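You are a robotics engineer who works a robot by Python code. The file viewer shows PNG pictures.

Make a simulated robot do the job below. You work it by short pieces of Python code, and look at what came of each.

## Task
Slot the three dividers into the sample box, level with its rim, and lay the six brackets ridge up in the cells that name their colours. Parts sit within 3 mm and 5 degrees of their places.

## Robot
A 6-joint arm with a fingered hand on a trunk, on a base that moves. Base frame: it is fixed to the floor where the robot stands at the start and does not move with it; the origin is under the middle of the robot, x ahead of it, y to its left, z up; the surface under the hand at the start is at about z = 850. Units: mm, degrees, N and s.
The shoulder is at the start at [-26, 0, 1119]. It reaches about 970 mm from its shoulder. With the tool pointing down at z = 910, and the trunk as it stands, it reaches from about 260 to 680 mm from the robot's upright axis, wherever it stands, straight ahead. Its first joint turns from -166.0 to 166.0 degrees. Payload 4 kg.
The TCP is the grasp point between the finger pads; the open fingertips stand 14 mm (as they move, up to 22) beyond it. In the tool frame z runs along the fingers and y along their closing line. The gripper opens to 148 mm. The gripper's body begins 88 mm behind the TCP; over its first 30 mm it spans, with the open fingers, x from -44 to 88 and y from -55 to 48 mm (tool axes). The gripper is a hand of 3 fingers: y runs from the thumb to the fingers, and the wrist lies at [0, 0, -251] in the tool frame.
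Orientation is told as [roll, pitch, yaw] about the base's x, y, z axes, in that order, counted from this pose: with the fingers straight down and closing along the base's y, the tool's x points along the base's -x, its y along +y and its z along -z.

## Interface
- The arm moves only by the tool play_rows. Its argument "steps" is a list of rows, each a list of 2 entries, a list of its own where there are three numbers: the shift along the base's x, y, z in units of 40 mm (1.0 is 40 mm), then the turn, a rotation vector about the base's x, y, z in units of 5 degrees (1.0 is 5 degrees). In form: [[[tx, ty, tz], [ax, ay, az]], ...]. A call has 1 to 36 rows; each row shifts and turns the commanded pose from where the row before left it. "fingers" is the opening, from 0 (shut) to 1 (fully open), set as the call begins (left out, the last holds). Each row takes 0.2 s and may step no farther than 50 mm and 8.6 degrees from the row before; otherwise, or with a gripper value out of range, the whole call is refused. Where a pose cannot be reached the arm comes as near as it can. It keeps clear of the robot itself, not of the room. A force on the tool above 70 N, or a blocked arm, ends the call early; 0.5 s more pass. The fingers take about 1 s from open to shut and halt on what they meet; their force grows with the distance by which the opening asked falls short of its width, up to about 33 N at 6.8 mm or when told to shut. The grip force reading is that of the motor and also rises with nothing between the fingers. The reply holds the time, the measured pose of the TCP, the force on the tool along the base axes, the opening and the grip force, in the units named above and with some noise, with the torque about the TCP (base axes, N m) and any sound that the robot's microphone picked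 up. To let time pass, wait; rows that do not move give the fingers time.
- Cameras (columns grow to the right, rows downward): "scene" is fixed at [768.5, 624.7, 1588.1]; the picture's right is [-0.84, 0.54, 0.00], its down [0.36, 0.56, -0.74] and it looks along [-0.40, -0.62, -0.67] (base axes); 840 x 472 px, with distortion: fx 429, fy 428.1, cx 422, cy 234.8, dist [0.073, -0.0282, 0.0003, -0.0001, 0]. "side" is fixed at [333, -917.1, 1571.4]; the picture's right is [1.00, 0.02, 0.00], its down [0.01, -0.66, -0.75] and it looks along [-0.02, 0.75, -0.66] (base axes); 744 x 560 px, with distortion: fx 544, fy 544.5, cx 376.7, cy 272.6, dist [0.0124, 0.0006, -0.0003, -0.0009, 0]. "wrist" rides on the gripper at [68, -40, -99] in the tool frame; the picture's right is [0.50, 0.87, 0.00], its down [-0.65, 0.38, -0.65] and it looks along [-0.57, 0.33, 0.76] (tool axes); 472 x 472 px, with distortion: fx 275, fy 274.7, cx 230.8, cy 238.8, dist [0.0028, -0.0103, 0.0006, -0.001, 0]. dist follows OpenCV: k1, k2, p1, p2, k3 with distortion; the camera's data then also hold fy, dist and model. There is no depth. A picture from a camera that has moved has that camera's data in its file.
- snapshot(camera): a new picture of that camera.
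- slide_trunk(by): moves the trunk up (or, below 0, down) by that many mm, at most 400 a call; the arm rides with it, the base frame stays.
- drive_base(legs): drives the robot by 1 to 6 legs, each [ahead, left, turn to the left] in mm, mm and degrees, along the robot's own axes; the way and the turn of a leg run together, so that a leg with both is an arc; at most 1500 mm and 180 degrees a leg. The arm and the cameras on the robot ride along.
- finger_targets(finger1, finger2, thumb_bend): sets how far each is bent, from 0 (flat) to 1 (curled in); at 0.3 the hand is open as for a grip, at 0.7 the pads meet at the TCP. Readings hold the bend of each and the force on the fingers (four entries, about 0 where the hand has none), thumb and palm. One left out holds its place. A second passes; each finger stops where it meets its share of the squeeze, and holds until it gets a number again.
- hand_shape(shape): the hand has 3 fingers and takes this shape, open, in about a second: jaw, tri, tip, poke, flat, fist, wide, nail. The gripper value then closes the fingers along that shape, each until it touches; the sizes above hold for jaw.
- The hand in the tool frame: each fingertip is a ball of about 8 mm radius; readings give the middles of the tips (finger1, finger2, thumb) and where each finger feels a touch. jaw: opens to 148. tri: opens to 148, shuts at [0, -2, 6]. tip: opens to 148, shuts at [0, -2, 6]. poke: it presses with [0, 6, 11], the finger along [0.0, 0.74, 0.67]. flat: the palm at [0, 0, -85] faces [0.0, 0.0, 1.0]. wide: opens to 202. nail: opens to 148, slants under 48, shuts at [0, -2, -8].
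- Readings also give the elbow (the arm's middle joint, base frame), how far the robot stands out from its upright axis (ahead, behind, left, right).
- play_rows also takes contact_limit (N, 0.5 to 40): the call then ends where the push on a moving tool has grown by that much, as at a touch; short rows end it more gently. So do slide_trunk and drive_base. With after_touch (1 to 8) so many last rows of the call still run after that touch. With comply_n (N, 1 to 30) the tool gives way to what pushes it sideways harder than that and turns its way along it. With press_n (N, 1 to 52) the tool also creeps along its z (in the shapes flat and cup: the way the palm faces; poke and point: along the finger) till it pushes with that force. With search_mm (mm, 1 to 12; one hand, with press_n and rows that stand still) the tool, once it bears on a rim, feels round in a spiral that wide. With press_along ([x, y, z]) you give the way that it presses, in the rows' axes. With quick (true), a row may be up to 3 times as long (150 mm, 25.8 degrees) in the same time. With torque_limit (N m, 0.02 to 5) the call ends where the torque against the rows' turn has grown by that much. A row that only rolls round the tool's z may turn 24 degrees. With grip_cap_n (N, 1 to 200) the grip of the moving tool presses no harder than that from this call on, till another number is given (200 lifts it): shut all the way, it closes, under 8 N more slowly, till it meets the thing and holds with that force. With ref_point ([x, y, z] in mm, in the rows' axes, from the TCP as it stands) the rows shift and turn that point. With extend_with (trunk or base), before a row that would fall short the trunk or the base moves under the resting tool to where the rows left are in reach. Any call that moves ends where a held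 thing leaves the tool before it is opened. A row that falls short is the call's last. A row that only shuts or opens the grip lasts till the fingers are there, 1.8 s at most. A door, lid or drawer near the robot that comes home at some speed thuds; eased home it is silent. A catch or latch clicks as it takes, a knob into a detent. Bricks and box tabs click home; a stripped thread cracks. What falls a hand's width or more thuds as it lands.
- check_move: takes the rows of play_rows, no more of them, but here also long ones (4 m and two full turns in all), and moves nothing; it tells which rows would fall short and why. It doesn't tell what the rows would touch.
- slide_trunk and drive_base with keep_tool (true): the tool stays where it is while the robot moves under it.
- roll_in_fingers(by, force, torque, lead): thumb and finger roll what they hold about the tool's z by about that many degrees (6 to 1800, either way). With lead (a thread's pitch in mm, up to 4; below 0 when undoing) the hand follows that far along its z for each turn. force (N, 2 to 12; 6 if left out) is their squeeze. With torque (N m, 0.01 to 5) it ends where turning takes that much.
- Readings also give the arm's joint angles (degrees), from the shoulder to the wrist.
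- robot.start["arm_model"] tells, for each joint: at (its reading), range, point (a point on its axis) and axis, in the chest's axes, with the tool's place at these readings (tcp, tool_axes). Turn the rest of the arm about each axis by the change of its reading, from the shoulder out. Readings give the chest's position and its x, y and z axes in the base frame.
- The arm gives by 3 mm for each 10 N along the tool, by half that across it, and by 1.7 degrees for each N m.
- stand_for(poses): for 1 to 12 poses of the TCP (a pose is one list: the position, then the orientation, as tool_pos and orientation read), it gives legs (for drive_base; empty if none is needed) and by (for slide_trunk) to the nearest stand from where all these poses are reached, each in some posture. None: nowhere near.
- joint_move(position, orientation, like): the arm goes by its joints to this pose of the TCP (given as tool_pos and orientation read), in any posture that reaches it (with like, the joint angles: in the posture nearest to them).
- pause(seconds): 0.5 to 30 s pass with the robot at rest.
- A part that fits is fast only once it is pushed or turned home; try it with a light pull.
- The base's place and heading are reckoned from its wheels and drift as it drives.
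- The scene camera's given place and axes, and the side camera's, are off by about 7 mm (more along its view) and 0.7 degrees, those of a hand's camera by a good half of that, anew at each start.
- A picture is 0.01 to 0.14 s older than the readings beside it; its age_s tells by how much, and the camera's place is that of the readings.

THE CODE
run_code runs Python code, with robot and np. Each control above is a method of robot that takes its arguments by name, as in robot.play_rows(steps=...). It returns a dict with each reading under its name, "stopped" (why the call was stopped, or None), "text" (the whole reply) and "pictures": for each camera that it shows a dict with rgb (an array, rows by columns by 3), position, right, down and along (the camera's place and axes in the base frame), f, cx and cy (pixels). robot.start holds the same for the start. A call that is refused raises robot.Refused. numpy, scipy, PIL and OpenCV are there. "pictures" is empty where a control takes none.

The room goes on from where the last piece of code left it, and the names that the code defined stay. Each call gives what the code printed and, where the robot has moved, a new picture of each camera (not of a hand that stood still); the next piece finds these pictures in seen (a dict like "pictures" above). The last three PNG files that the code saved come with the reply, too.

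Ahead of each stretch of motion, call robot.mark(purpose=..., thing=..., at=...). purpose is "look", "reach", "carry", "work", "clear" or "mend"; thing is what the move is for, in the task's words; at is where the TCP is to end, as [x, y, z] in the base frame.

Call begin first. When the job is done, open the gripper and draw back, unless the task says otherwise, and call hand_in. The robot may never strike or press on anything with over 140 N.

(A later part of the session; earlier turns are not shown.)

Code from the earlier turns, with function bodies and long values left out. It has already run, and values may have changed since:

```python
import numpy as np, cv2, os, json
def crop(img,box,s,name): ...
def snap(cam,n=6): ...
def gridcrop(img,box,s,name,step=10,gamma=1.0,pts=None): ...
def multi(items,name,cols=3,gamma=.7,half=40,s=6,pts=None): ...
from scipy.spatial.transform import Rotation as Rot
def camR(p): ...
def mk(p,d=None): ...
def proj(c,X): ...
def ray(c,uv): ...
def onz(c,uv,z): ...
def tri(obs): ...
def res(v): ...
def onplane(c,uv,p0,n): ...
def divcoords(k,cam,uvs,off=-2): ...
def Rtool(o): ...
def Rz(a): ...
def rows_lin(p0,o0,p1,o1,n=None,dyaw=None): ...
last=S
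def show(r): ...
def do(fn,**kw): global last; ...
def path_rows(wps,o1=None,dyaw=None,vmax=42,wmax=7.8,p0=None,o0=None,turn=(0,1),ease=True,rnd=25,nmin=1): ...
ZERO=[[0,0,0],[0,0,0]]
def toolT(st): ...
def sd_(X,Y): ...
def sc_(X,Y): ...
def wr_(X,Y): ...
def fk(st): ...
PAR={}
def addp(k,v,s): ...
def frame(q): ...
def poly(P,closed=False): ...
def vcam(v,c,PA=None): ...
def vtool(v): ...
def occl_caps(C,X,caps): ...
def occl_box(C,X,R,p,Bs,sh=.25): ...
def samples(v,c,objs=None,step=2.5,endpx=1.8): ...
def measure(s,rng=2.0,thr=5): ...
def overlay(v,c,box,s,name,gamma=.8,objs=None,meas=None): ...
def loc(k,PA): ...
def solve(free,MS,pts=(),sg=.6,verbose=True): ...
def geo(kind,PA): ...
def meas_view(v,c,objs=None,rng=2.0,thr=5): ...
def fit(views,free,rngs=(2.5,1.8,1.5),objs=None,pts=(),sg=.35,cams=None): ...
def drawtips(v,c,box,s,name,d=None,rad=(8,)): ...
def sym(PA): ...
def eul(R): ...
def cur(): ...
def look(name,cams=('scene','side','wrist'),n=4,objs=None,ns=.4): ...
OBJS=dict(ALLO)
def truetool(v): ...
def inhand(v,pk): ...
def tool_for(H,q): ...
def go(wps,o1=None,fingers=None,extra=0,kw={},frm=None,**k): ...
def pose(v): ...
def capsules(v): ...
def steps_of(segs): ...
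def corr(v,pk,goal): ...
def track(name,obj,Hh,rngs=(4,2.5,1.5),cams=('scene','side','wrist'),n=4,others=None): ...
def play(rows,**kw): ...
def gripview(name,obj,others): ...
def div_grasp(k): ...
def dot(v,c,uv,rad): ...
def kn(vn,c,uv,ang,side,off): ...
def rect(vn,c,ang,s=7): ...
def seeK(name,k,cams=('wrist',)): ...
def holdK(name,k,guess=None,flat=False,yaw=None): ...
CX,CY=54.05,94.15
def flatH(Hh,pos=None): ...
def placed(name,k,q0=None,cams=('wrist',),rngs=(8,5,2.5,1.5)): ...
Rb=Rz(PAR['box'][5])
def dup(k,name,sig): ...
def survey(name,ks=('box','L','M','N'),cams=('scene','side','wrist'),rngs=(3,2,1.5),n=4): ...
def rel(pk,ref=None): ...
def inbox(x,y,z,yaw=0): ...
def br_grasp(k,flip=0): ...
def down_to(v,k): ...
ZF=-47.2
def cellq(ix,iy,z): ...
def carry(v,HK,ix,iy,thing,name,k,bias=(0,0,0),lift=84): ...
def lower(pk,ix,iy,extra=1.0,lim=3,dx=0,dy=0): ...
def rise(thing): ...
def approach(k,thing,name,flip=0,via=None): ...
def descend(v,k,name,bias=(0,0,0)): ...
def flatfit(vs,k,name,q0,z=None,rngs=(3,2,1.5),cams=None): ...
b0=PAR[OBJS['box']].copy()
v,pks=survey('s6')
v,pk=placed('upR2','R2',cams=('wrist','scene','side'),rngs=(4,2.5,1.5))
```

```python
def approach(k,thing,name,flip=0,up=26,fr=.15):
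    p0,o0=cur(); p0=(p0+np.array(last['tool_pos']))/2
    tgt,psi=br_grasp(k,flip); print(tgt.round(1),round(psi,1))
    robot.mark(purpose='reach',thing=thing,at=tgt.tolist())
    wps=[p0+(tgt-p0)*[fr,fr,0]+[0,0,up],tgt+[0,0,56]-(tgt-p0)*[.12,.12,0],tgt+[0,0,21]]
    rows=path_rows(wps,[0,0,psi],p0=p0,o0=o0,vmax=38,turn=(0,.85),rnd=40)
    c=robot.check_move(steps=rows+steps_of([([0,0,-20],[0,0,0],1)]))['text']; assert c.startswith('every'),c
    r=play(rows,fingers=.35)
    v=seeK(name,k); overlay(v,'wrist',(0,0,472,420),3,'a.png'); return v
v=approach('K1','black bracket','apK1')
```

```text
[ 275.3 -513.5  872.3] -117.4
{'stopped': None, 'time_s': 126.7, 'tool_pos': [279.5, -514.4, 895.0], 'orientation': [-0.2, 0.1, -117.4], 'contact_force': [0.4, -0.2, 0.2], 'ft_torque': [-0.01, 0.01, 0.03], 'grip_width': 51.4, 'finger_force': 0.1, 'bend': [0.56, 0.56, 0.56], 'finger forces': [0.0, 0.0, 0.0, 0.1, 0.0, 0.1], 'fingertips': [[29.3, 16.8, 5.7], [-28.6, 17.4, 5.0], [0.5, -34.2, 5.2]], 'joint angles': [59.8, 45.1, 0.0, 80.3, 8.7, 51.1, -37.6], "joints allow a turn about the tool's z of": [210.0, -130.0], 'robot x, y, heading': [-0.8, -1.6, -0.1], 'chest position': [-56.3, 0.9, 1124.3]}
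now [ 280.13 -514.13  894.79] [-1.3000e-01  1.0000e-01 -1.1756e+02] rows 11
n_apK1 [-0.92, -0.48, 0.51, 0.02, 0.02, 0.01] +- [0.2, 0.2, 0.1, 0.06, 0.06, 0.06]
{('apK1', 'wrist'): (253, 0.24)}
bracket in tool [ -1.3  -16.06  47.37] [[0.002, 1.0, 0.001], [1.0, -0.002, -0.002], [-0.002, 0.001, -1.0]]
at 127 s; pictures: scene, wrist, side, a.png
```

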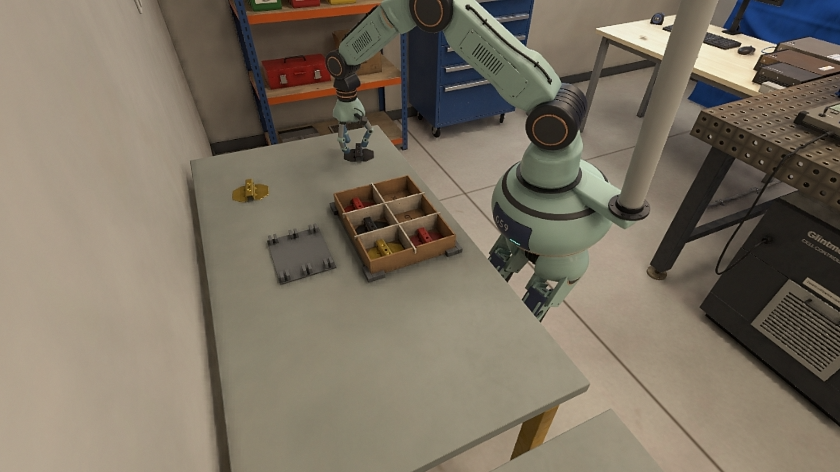

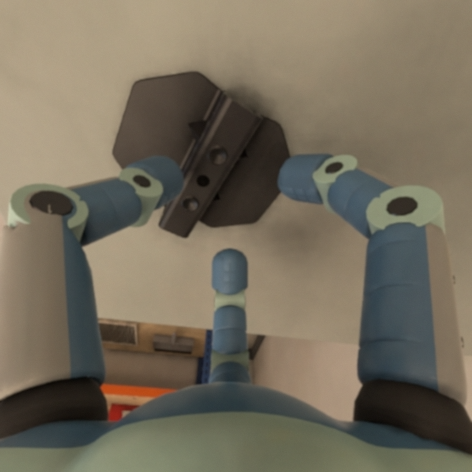

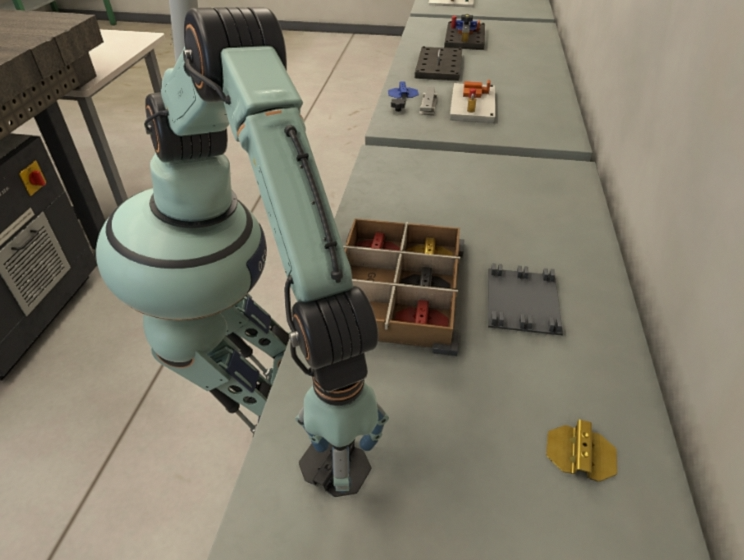

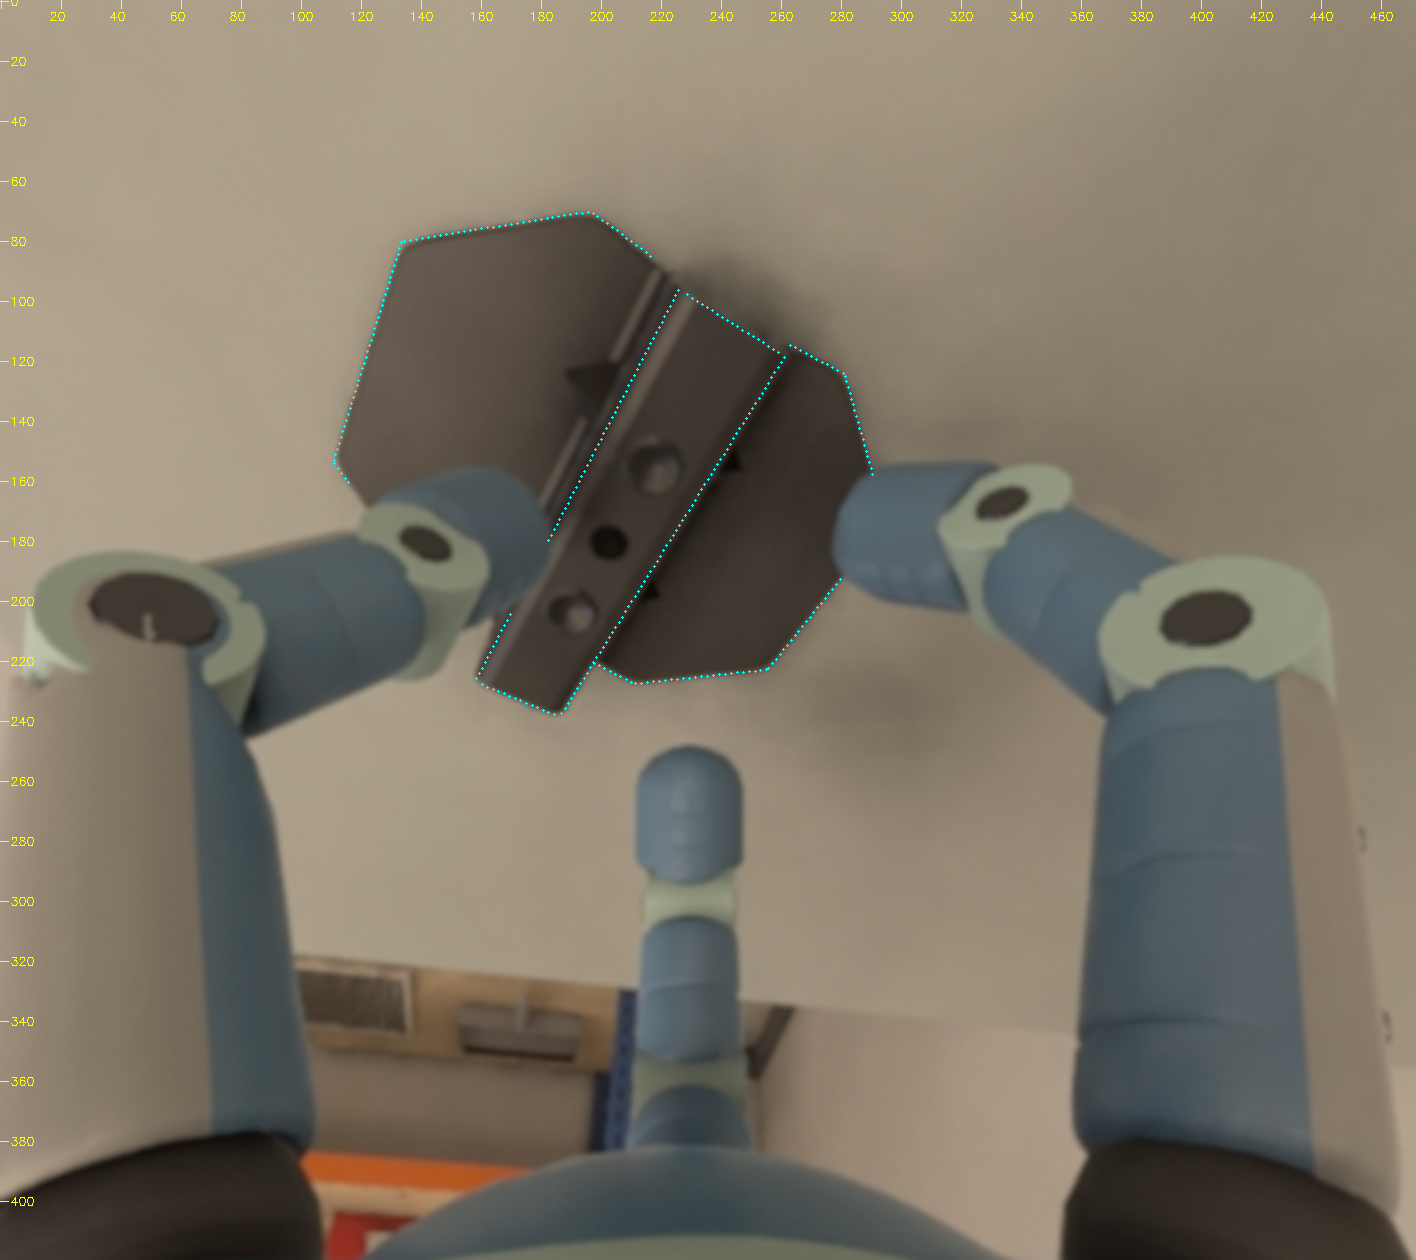

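```python
v=descend(v,'K1','atK1',bias=(0,0,.4))
```

```text
shift [ -3.88   0.59 -21.86] turn 0.12
{'stopped': None, 'time_s': 127.8, 'tool_pos': [275.1, -515.2, 874.0], 'orientation': [-0.1, 0.0, -117.4], 'contact_force': [0.5, -0.2, -0.4], 'ft_torque': [0.01, 0.0, 0.02], 'grip_width': 51.4, 'finger_force': 0.1, 'bend': [0.56, 0.56, 0.56], 'finger forces': [0.1, 0.1, 0.0, 0.0, 0.1, 0.1], 'fingertips': [[29.3, 16.8, 5.7], [-28.6, 17.4, 5.0], [0.5, -34.2, 5.2]], 'joint angles': [59.9, 46.6, 0.0, 81.3, 9.0, 48.5, -38.3], "joints allow a turn about the tool's z of": [210.0, -130.0], 'robot x, y, heading': [-0.8, -1.6, -0.1], 'chest position': [-56.3, 1.0, 1124.3]}
now [ 272.48 -514.53  874.04] [-7.0000e-02 -7.0000e-02 -1.1742e+02] rows 3
n_atK1 [1.34, -0.14, 0.23, 0.06, -0.06, -0.03] +- [0.18, 0.18, 0.08, 0.06, 0.06, 0.06]
{('atK1', 'wrist'): (280, 0.36)}
bracket in tool [  1.63 -11.78  27.05] [[-0.001, 1.0, -0.002], [1.0, 0.001, 0.001], [0.001, -0.002, -1.0]]
at 128 s; pictures: scene, wrist, side
```

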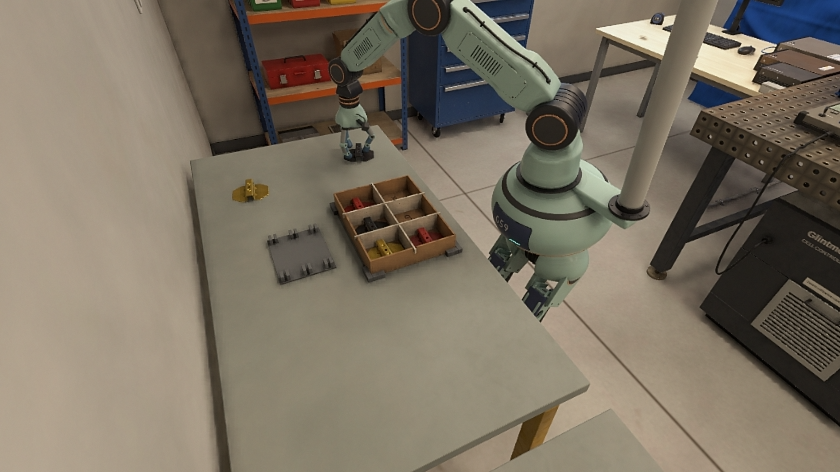

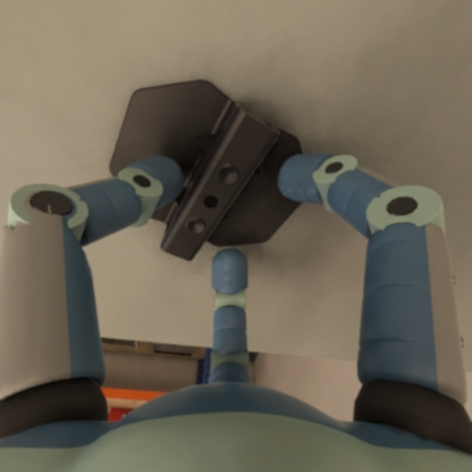

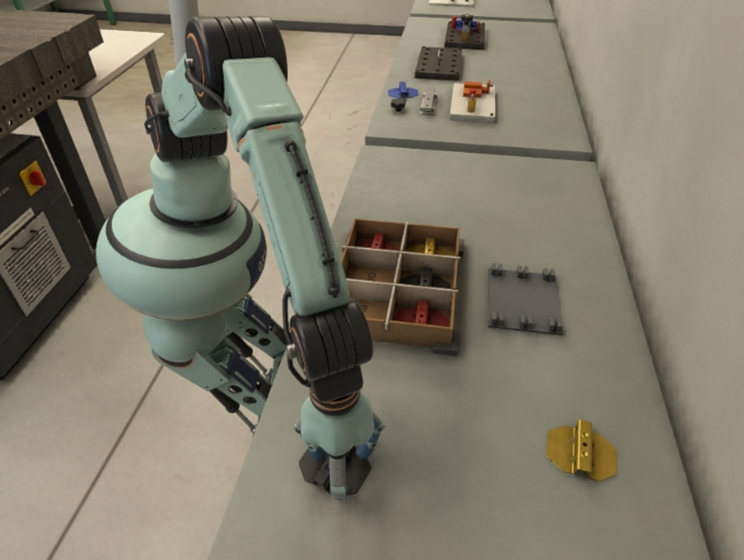

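```python
d,rv=down_to(v,'K1')
r=play(steps_of([(d*.7,rv,1)]))
v=seeK('atK1b','K1')
```

```text
shift [ 1.3   1.16 -1.55] turn -0.03
{'stopped': None, 'time_s': 128.3, 'tool_pos': [275.1, -512.1, 873.7], 'orientation': [-0.1, 0.0, -117.4], 'contact_force': [-0.4, 0.1, -0.5], 'ft_torque': [0.01, 0.0, -0.01], 'grip_width': 51.4, 'finger_force': 0.1, 'bend': [0.56, 0.56, 0.56], 'finger forces': [0.0, 0.0, 0.0, 0.0, 0.1, 0.0], 'fingertips': [[29.3, 16.8, 5.7], [-28.6, 17.4, 5.0], [0.5, -34.2, 5.2]], 'joint angles': [59.8, 46.5, 0.0, 81.5, 9.0, 48.3, -38.1], "joints allow a turn about the tool's z of": [210.0, -130.0], 'robot x, y, heading': [-0.8, -1.6, -0.1], 'chest position': [-56.3, 1.0, 1124.3]}
now [ 275.17 -511.62  873.55] [-1.3000e-01 -3.0000e-02 -1.1746e+02] rows 1
n_atK1b [-0.45, 0.72, 1.2, 0.1, -0.01, -0.01] +- [0.18, 0.18, 0.08, 0.06, 0.06, 0.06]
{('atK1b', 'wrist'): (276, 0.38)}
bracket in tool [ -0.07 -11.79  26.45] [[0.0, 1.0, -0.002], [1.0, -0.0, -0.001], [-0.001, -0.002, -1.0]]
at 128 s; pictures: scene, wrist, side
```

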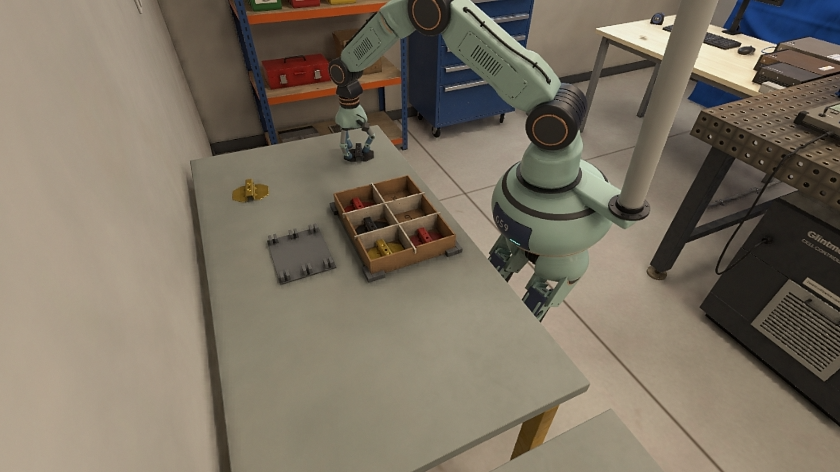

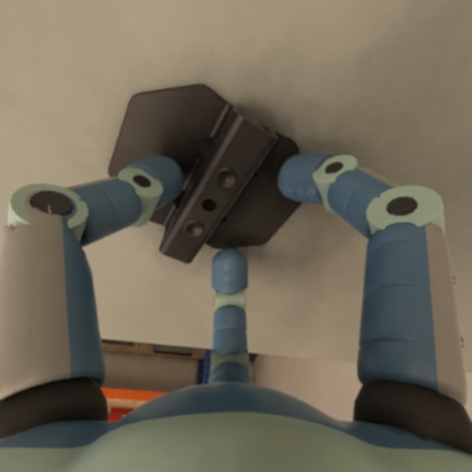

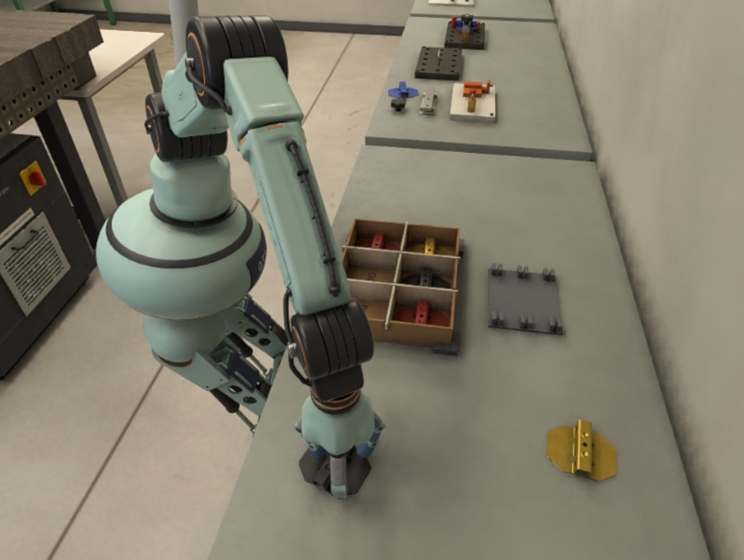

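```python
r=play([ZERO]*3,fingers=0.,grip_cap_n=12)
v,pk,HK=holdK('hK1','K1',[0,-11.2,25.8])
overlay(v,'wrist',(100,80,340,320),5,'a.png')
```

```text
{'stopped': None, 'time_s': 130.8, 'tool_pos': [275.0, -512.0, 873.3], 'orientation': [-0.1, 0.0, -117.4], 'contact_force': [-1.0, -0.2, -0.1], 'mean force': [0.2, -0.01, -0.15], 'ft_torque': [0.05, -0.02, 0.03], 'grip_width': 23.2, 'finger_force': 12.2, 'bend': [0.7, 0.71, 0.59], 'finger forces': [0.0, 0.1, 0.0, 0.1, 9.6, 0.0], 'fingertips': [[7.9, 5.2, 2.7], [-3.7, 4.0, 4.1], [0.3, -27.6, 5.5]], 'touch': [None, None, [0.2, -21.2, 4.4]], 'joint angles': [59.8, 46.5, 0.0, 81.5, 9.0, 48.3, -38.1], "joints allow a turn about the tool's z of": [210.0, -130.0], 'robot x, y, heading': [-0.8, -1.6, -0.1], 'chest position': [-56.3, 1.0, 1124.2]}
now [ 275.05 -511.67  873.1 ] [-1.5000e-01 -1.0000e-02 -1.1746e+02] rows 3
K1_hK1 [265.38, -506.22, 847.51, 0.16, 0.26, -26.47] +- [0.04, 0.05, 0.11, 0.16, 0.14, 0.08]
{('hK1', 'wrist'): (222, 0.25)}
in hand [  0.38 -11.03  25.62] [[0.017, 1.0, -0.003], [1.0, -0.017, 0.002], [0.002, -0.003, -1.0]]
at 131 s; pictures: scene, wrist, side, a.png
```

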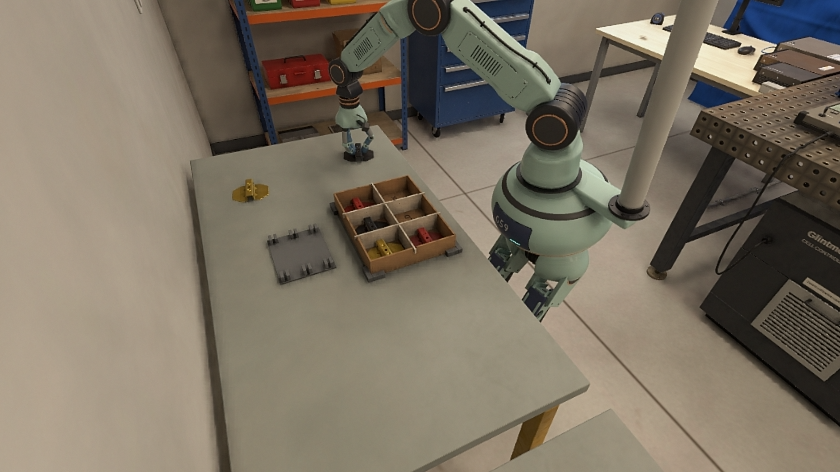

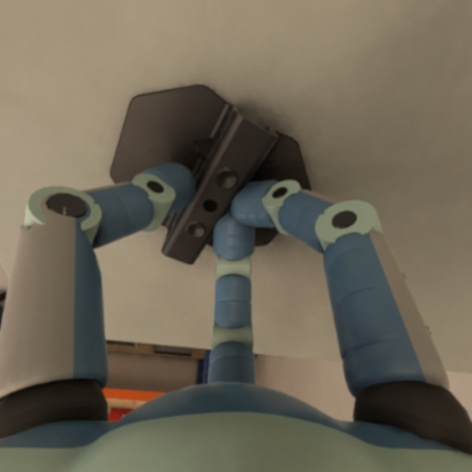

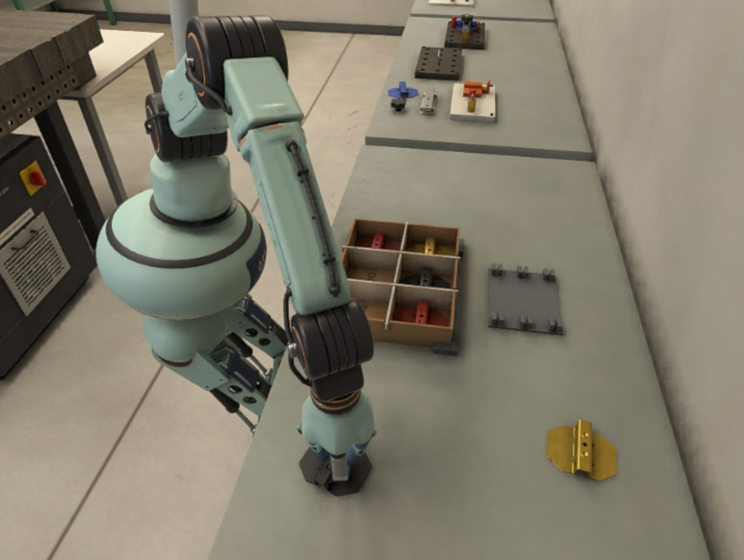

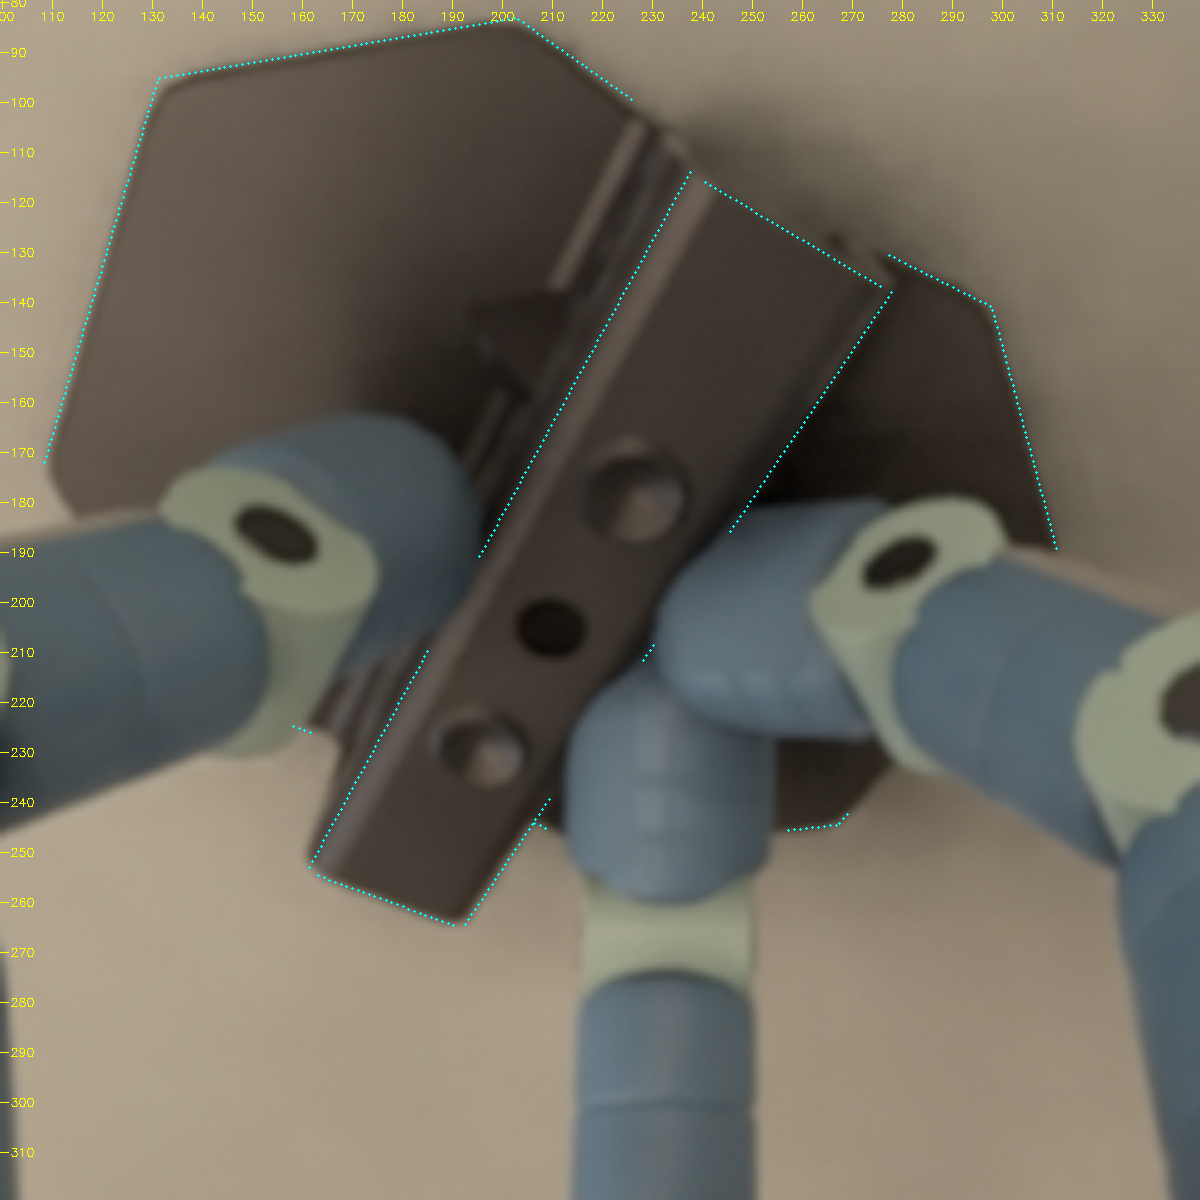

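```python
v,pk,HK2=carry(v,HK,-1,-1,'black bracket','ovK1','K1')
```

```text
[ 301.1 -220.2  932.9] [  0.   0. -99.]
{'stopped': None, 'time_s': 133.7, 'tool_pos': [300.0, -222.6, 932.9], 'orientation': [0.1, -0.1, -98.6], 'contact_force': [0.0, 0.4, -1.8], 'ft_torque': [0.0, -0.03, 0.01], 'grip_width': 22.5, 'finger_force': 12.0, 'bend': [0.71, 0.71, 0.59], 'finger forces': [0.1, 0.0, 0.2, 0.0, 10.0, 0.0], 'fingertips': [[7.0, 4.7, 4.0], [-3.7, 4.0, 4.1], [-0.4, -26.8, 5.8]], 'touch': [None, None, [0.3, -21.7, 4.7]], 'joint angles': [35.2, 15.3, 0.0, 125.2, 8.3, 33.2, -33.2], "joints allow a turn about the tool's z of": [200.0, -140.0], 'robot x, y, heading': [-0.8, -1.6, -0.1], 'chest position': [-56.3, 1.0, 1124.2]}
now [ 300.34 -222.33  931.81] [  0.15  -0.   -98.66] rows 13
n_ovK1 [0.41, 0.69, -0.83, -0.05, 0.24, 0.05] +- [0.12, 0.12, 0.08, 0.04, 0.03, 0.03]
{('ovK1', 'wrist'): (1098, 0.21)}
n_ovK1 [0.37, 0.67, -0.85, -0.04, 0.23, 0.04] +- [0.12, 0.12, 0.08, 0.04, 0.03, 0.03]
K1_ovK1 [288.88, -219.77, 908.1, 0.09, 0.41, -7.52] +- [0.06, 0.07, 0.13, 0.15, 0.18, 0.11]
{('ovK1', 'scene'): (515, 0.19), ('ovK1', 'side'): (705, 0.26), ('ovK1', 'wrist'): (1306, 0.22)}
rel (array([-55.25, -95.95,   9.78]), array([0.09, 0.4 , 0.45]))
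in hand [  0.78 -11.5   24.75] [ 0.25 -0.01 -0.27]
at 134 s; pictures: scene, wrist, side, a.png
```

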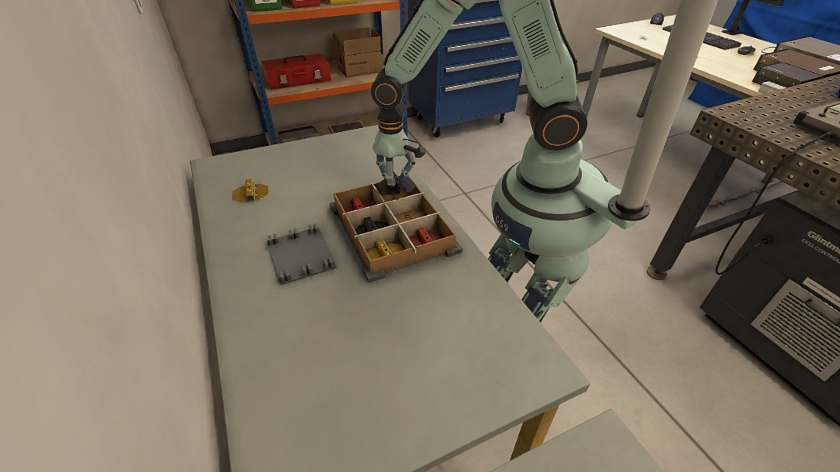

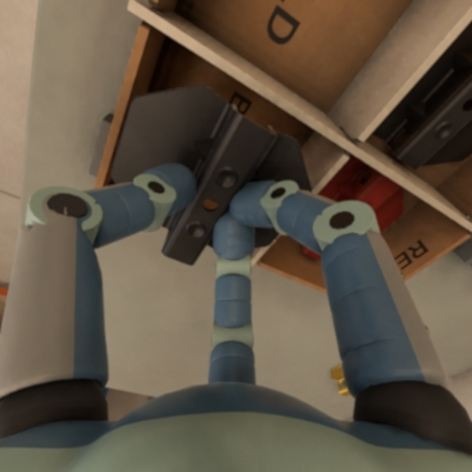

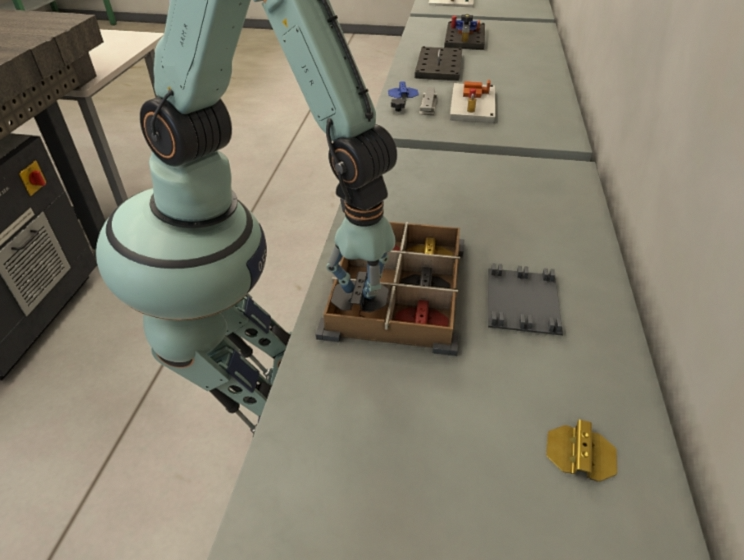

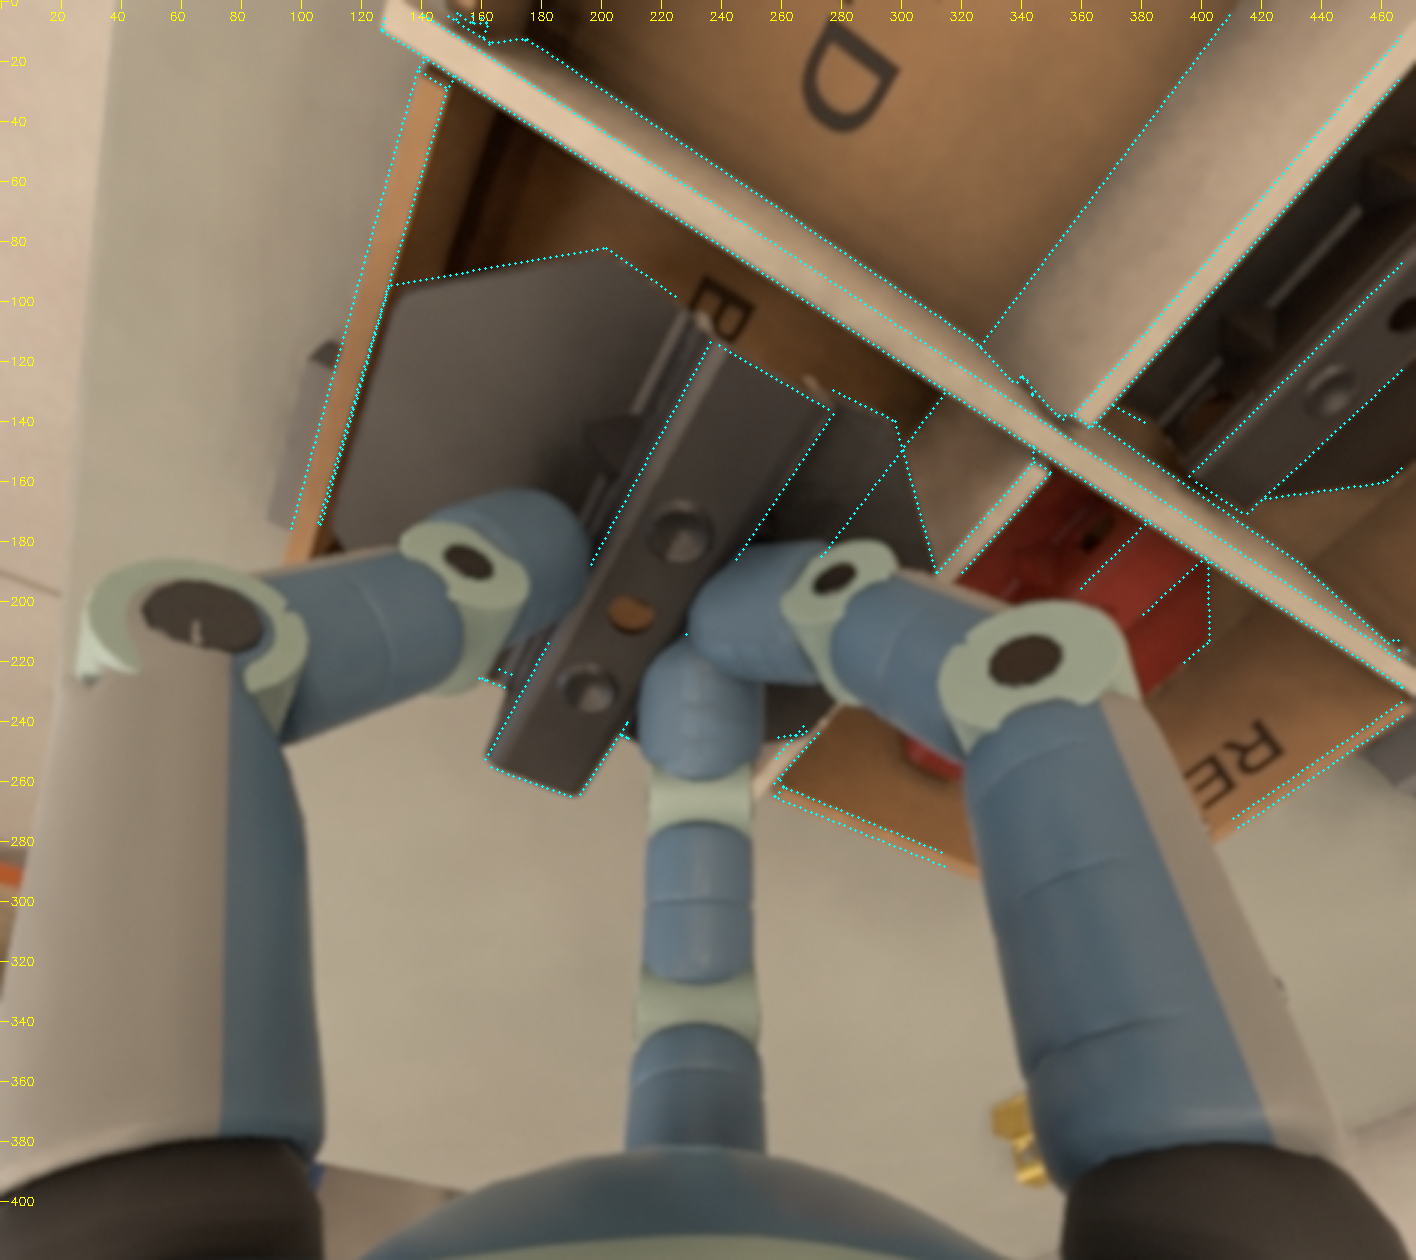

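```python
r=lower(pk,-1,-1,dx=0.2,dy=0,extra=0.2)
v,pk,HK3=track('dnK1','K1',HK,rngs=(6,4,2.5,1.5),cams=('wrist',),others=['box','L','M','N'])
R_,p_=truetool(v); addp('tmp',np.r_[p_+R_@HK[1],Rot.from_matrix(R_@HK[0]).as_euler('xyz',degrees=True)],[1]*6); print('by first in-hand pose',rel('tmp'))
overlay(v,'wrist',(0,0,472,420),3,'a.png',gamma=.6)
```

```text
lower [  1.64   1.59 -57.18] -0.45
{'stopped': None, 'time_s': 136.5, 'tool_pos': [303.7, -218.7, 876.4], 'orientation': [0.1, 0.0, -99.2], 'contact_force': [-0.1, -0.5, 0.1], 'ft_torque': [0.02, 0.04, 0.02], 'grip_width': 22.4, 'finger_force': 11.9, 'bend': [0.71, 0.71, 0.59], 'finger forces': [0.1, 0.0, 0.1, 0.1, 10.0, 0.0], 'fingertips': [[7.0, 4.7, 4.0], [-3.7, 4.0, 4.1], [-0.4, -26.8, 5.8]], 'touch': [None, None, [0.2, -21.1, 5.2]], 'joint angles': [34.0, 22.9, 0.0, 126.0, 10.6, 24.9, -34.2], "joints allow a turn about the tool's z of": [200.0, -140.0], 'robot x, y, heading': [-0.8, -1.6, -0.1], 'chest position': [-56.1, 0.9, 1124.3]}
now [ 303.14 -219.23  878.18] [ 1.100e-01 -8.000e-02 -9.921e+01] rows 12
n_dnK1 [-0.46, 0.09, 0.83, -0.21, 0.11, -0.07] +- [0.08, 0.06, 0.03, 0.03, 0.03, 0.03]
{('dnK1', 'wrist'): (1032, 0.4)}
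n_dnK1 [-0.44, 0.11, 0.81, -0.22, 0.11, -0.06] +- [0.07, 0.06, 0.03, 0.03, 0.03, 0.02]
K1_dnK1 [291.27, -216.39, 852.69, -1.49, 1.37, -8.73] +- [0.19, 0.18, 0.57, 0.75, 0.35, 0.2]
{('dnK1', 'wrist'): (1176, 0.4)}
rel (array([-53.34, -92.27, -45.63]), array([-1.49,  1.36, -0.76]))
in hand [  1.38 -11.67  24.66] [ 1.2  -1.76  0.36]
by first in-hand pose (array([-52.72, -93.29, -46.6 ]), array([ 0.25,  0.14, -0.38]))
at 137 s; pictures: scene, wrist, side, a.png
```

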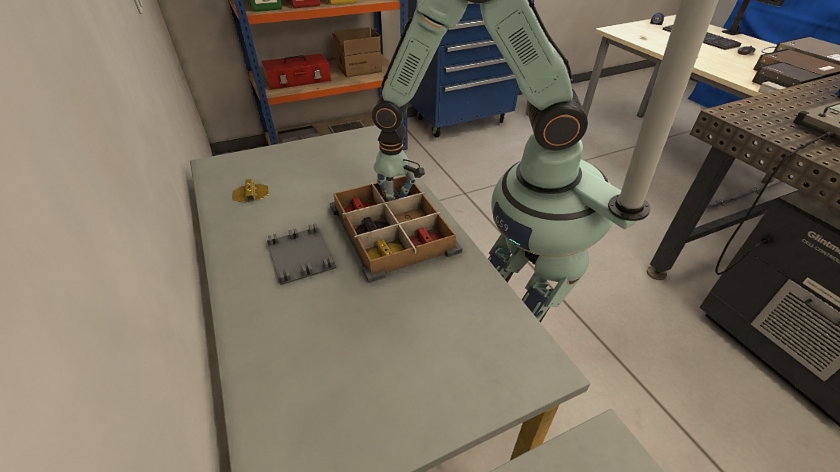

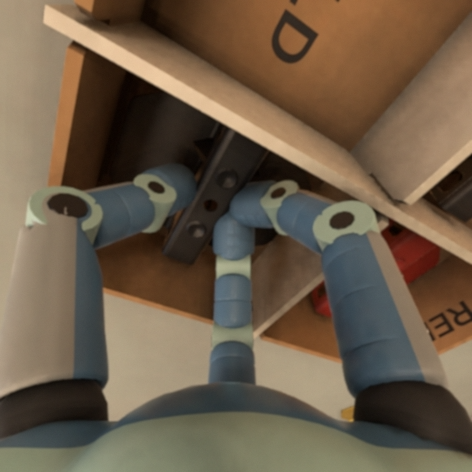

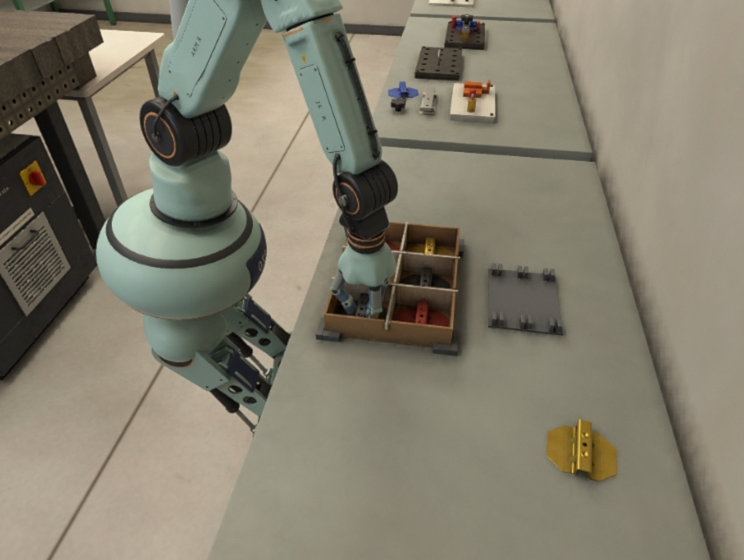

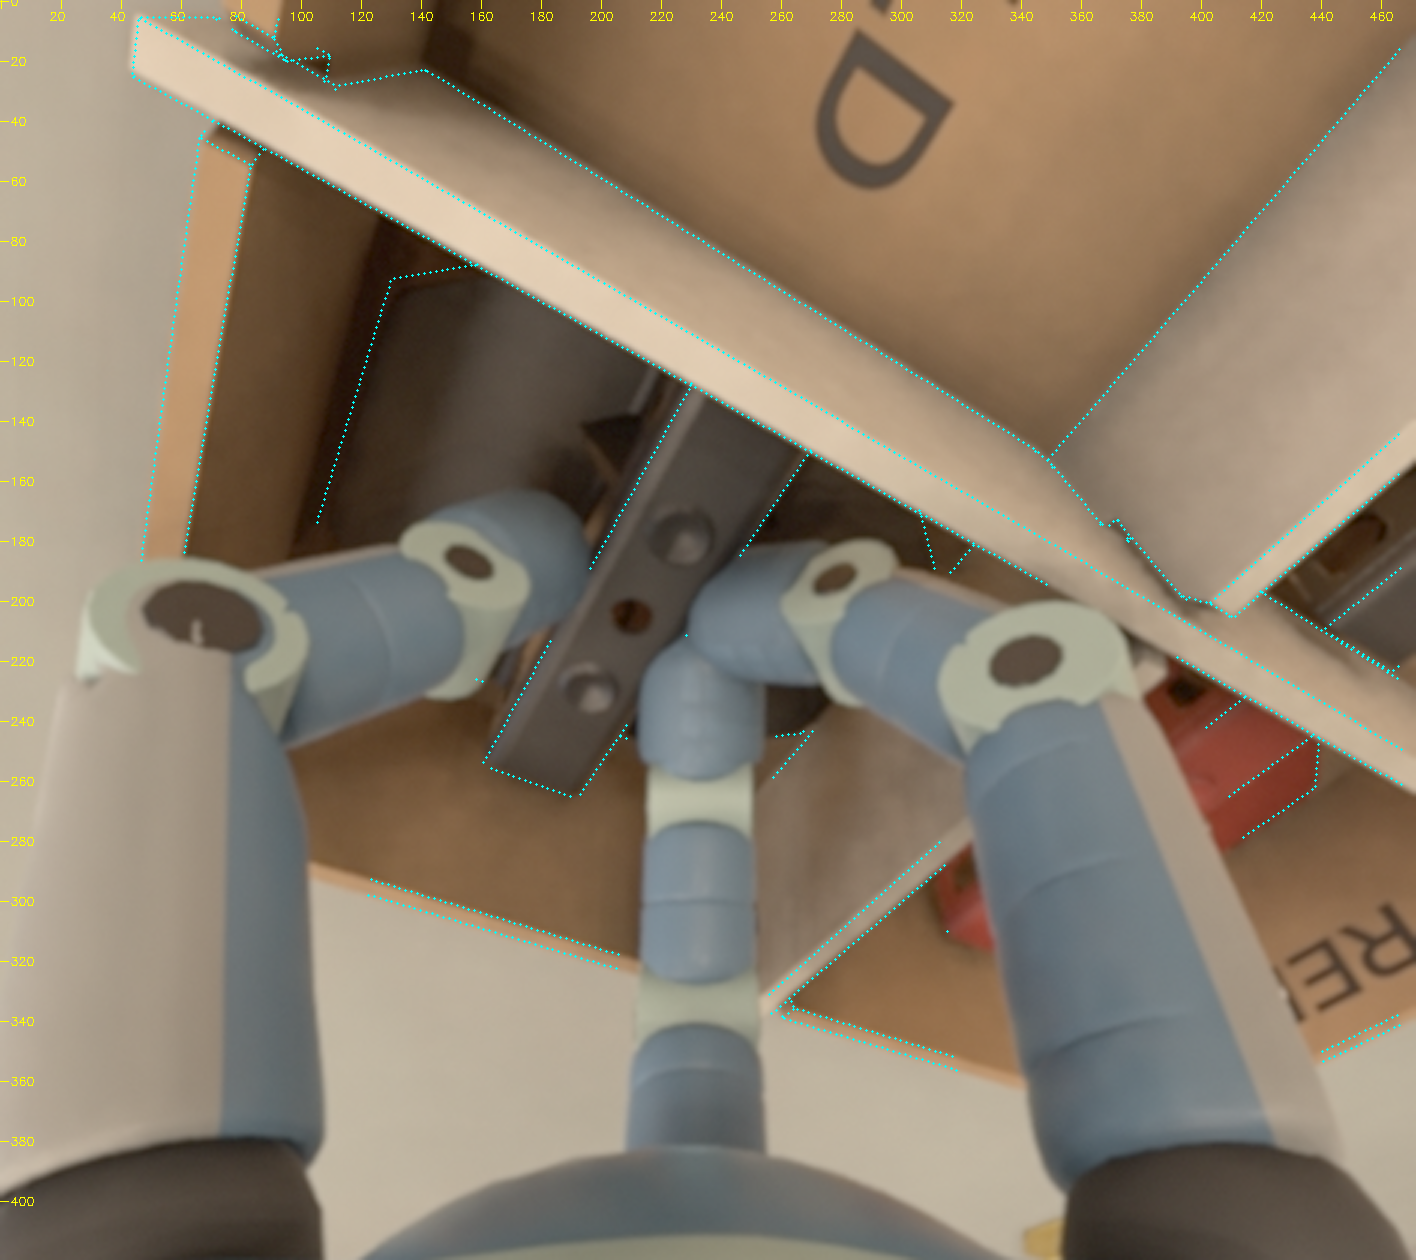

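```python
r=play(steps_of([(Rb@np.array([-0.2,-0.6,-1.0]),[0,0,0.4],1)])+[ZERO])
v,pk,HK3=track('dnK1b','K1',HK,rngs=(3,2,1.5),cams=('wrist',),others=['box','L','M','N'])
R_,p_=truetool(v); addp('tmp',np.r_[p_+R_@HK[1],Rot.from_matrix(R_@HK[0]).as_euler('xyz',degrees=True)],[1]*6); print('by first in-hand pose',rel('tmp'))
```

```text
{'stopped': None, 'time_s': 137.0, 'tool_pos': [302.3, -220.9, 877.4], 'orientation': [0.0, 0.0, -99.2], 'contact_force': [-0.2, 0.2, 1.1], 'ft_torque': [0.02, 0.02, -0.01], 'grip_width': 22.5, 'finger_force': 11.7, 'bend': [0.71, 0.71, 0.59], 'finger forces': [0.0, 0.0, 0.0, 0.1, 10.3, 0.0], 'fingertips': [[7.0, 4.7, 4.0], [-3.7, 4.0, 4.1], [-0.4, -27.5, 5.3]], 'touch': [None, None, [-0.1, -20.7, 4.9]], 'joint angles': [34.2, 23.0, 0.0, 125.9, 10.6, 24.9, -34.3], "joints allow a turn about the tool's z of": [210.0, -130.0], 'robot x, y, heading': [-0.8, -1.6, -0.1], 'chest position': [-56.3, 1.0, 1124.3]}
now [ 301.93 -219.89  876.16] [ 2.00e-02  4.00e-02 -9.92e+01] rows 2
n_dnK1b [0.13, 1.01, -0.05, -0.11, 0.14, -0.11] +- [0.08, 0.06, 0.04, 0.03, 0.03, 0.02]
{('dnK1b', 'wrist'): (1021, 0.4)}
n_dnK1b [0.14, 1.02, -0.08, -0.12, 0.13, -0.09] +- [0.07, 0.06, 0.03, 0.03, 0.03, 0.02]
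K1_dnK1b [290.85, -217.35, 852.34, -0.08, 1.19, -8.82] +- [0.17, 0.17, 0.46, 0.67, 0.32, 0.2]
{('dnK1b', 'wrist'): (1177, 0.41)}
rel (array([-53.62, -93.28, -45.98]), array([-0.08,  1.18, -0.85]))
in hand [  1.16 -11.45  24.42] [ 1.   -0.38  0.46]
by first in-hand pose (array([-53.22, -94.07, -47.19]), array([ 0.29,  0.17, -0.39]))
at 137 s; pictures: scene, wrist, side
```

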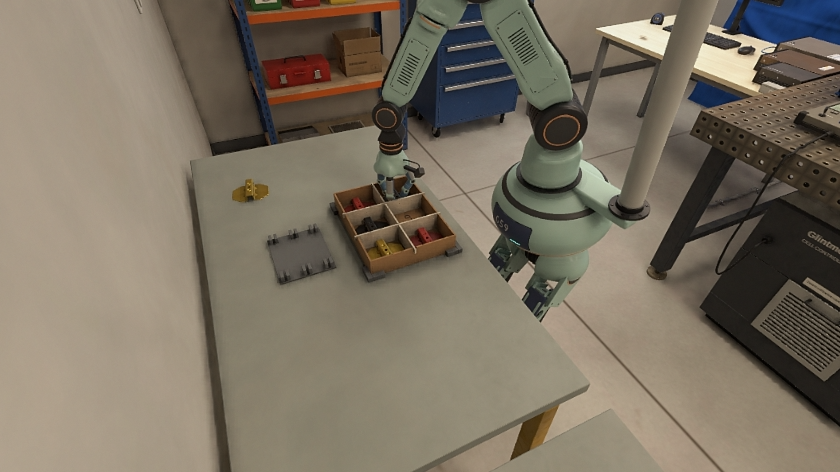

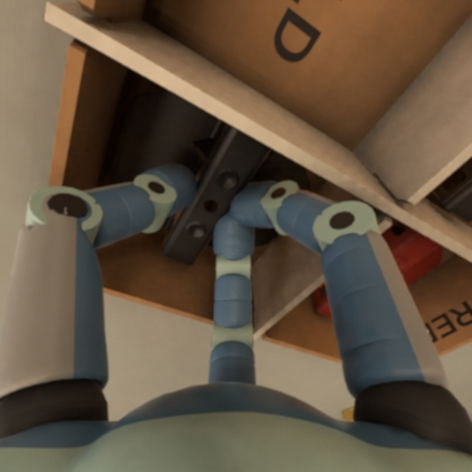

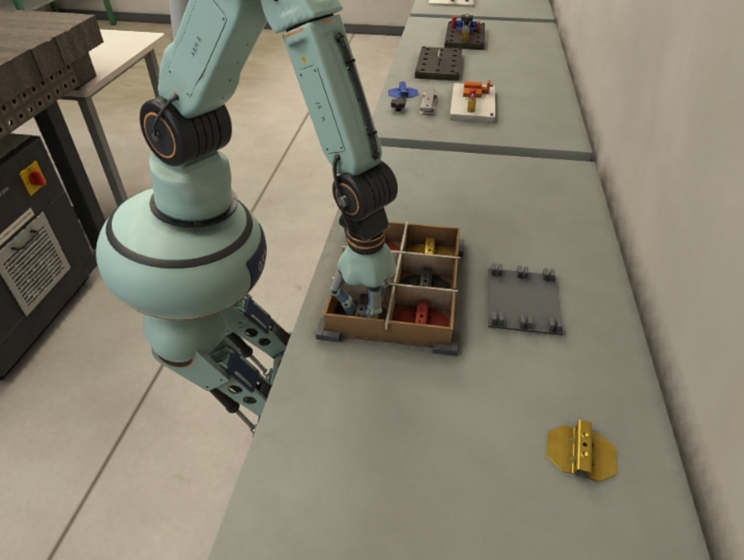

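```python
robot.mark(purpose='clear',thing='black bracket',at=(np.array(last['tool_pos'])+[0,0,50]).tolist())
r=do(robot.finger_targets,finger1=.674,finger2=.674,thumb_bend=.574)
v=look('relK1',('wrist',),ns=.8); fit([v],['n_relK1'],rngs=(9,5,3,1.5),objs=['box','L','M','N'],cams=['wrist'])
pk=flatfit([v],'K1','f1',inbox(-CX,-CY,ZF,-1),ZF,rngs=(5,3,2,1.5)); print(inhand(v,pk)[1].round(2))
overlay(v,'wrist',(0,0,472,420),3,'a.png',gamma=.6)
```

```text
{'stopped': None, 'time_s': 138.0, 'tool_pos': [302.3, -221.0, 876.9], 'orientation': [0.1, 0.0, -98.7], 'contact_force': [1.1, 0.6, 0.3], 'mean force': [0.13, -0.04, 0.38], 'ft_torque': [0.0, 0.0, 0.0], 'grip_width': 24.4, 'finger_force': 0.0, 'bend': [0.67, 0.67, 0.57], 'finger forces': [0.1, 0.0, 0.0, 0.1, 0.0, 0.0], 'fingertips': [[11.8, 6.9, 5.9], [-11.6, 6.2, 5.8], [-0.3, -30.5, 5.4]], 'joint angles': [34.2, 23.0, 0.0, 126.0, 10.7, 24.7, -35.0], 'robot x, y, heading': [-0.8, -1.6, -0.1], 'chest position': [-56.3, 1.0, 1124.2]}
n_relK1 [0.31, -0.98, -0.33, -0.19, 0.18, -0.12] +- [0.08, 0.06, 0.04, 0.03, 0.03, 0.03]
{('relK1', 'wrist'): (982, 0.41)}
K1_f1 [290.12, -218.54, 851.1, 0.0, 0.0, -9.68] +- [0.08, 0.14, 0.02, 0.02, 0.02, 0.17]
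{('relK1', 'wrist'): (129, 0.19)}
in box (array([-54.18, -94.55, -47.22]), array([ 0.  , -0.01, -1.71]))
[  0.03 -11.87  25.24]
at 138 s; pictures: scene, wrist, side, a.png
```

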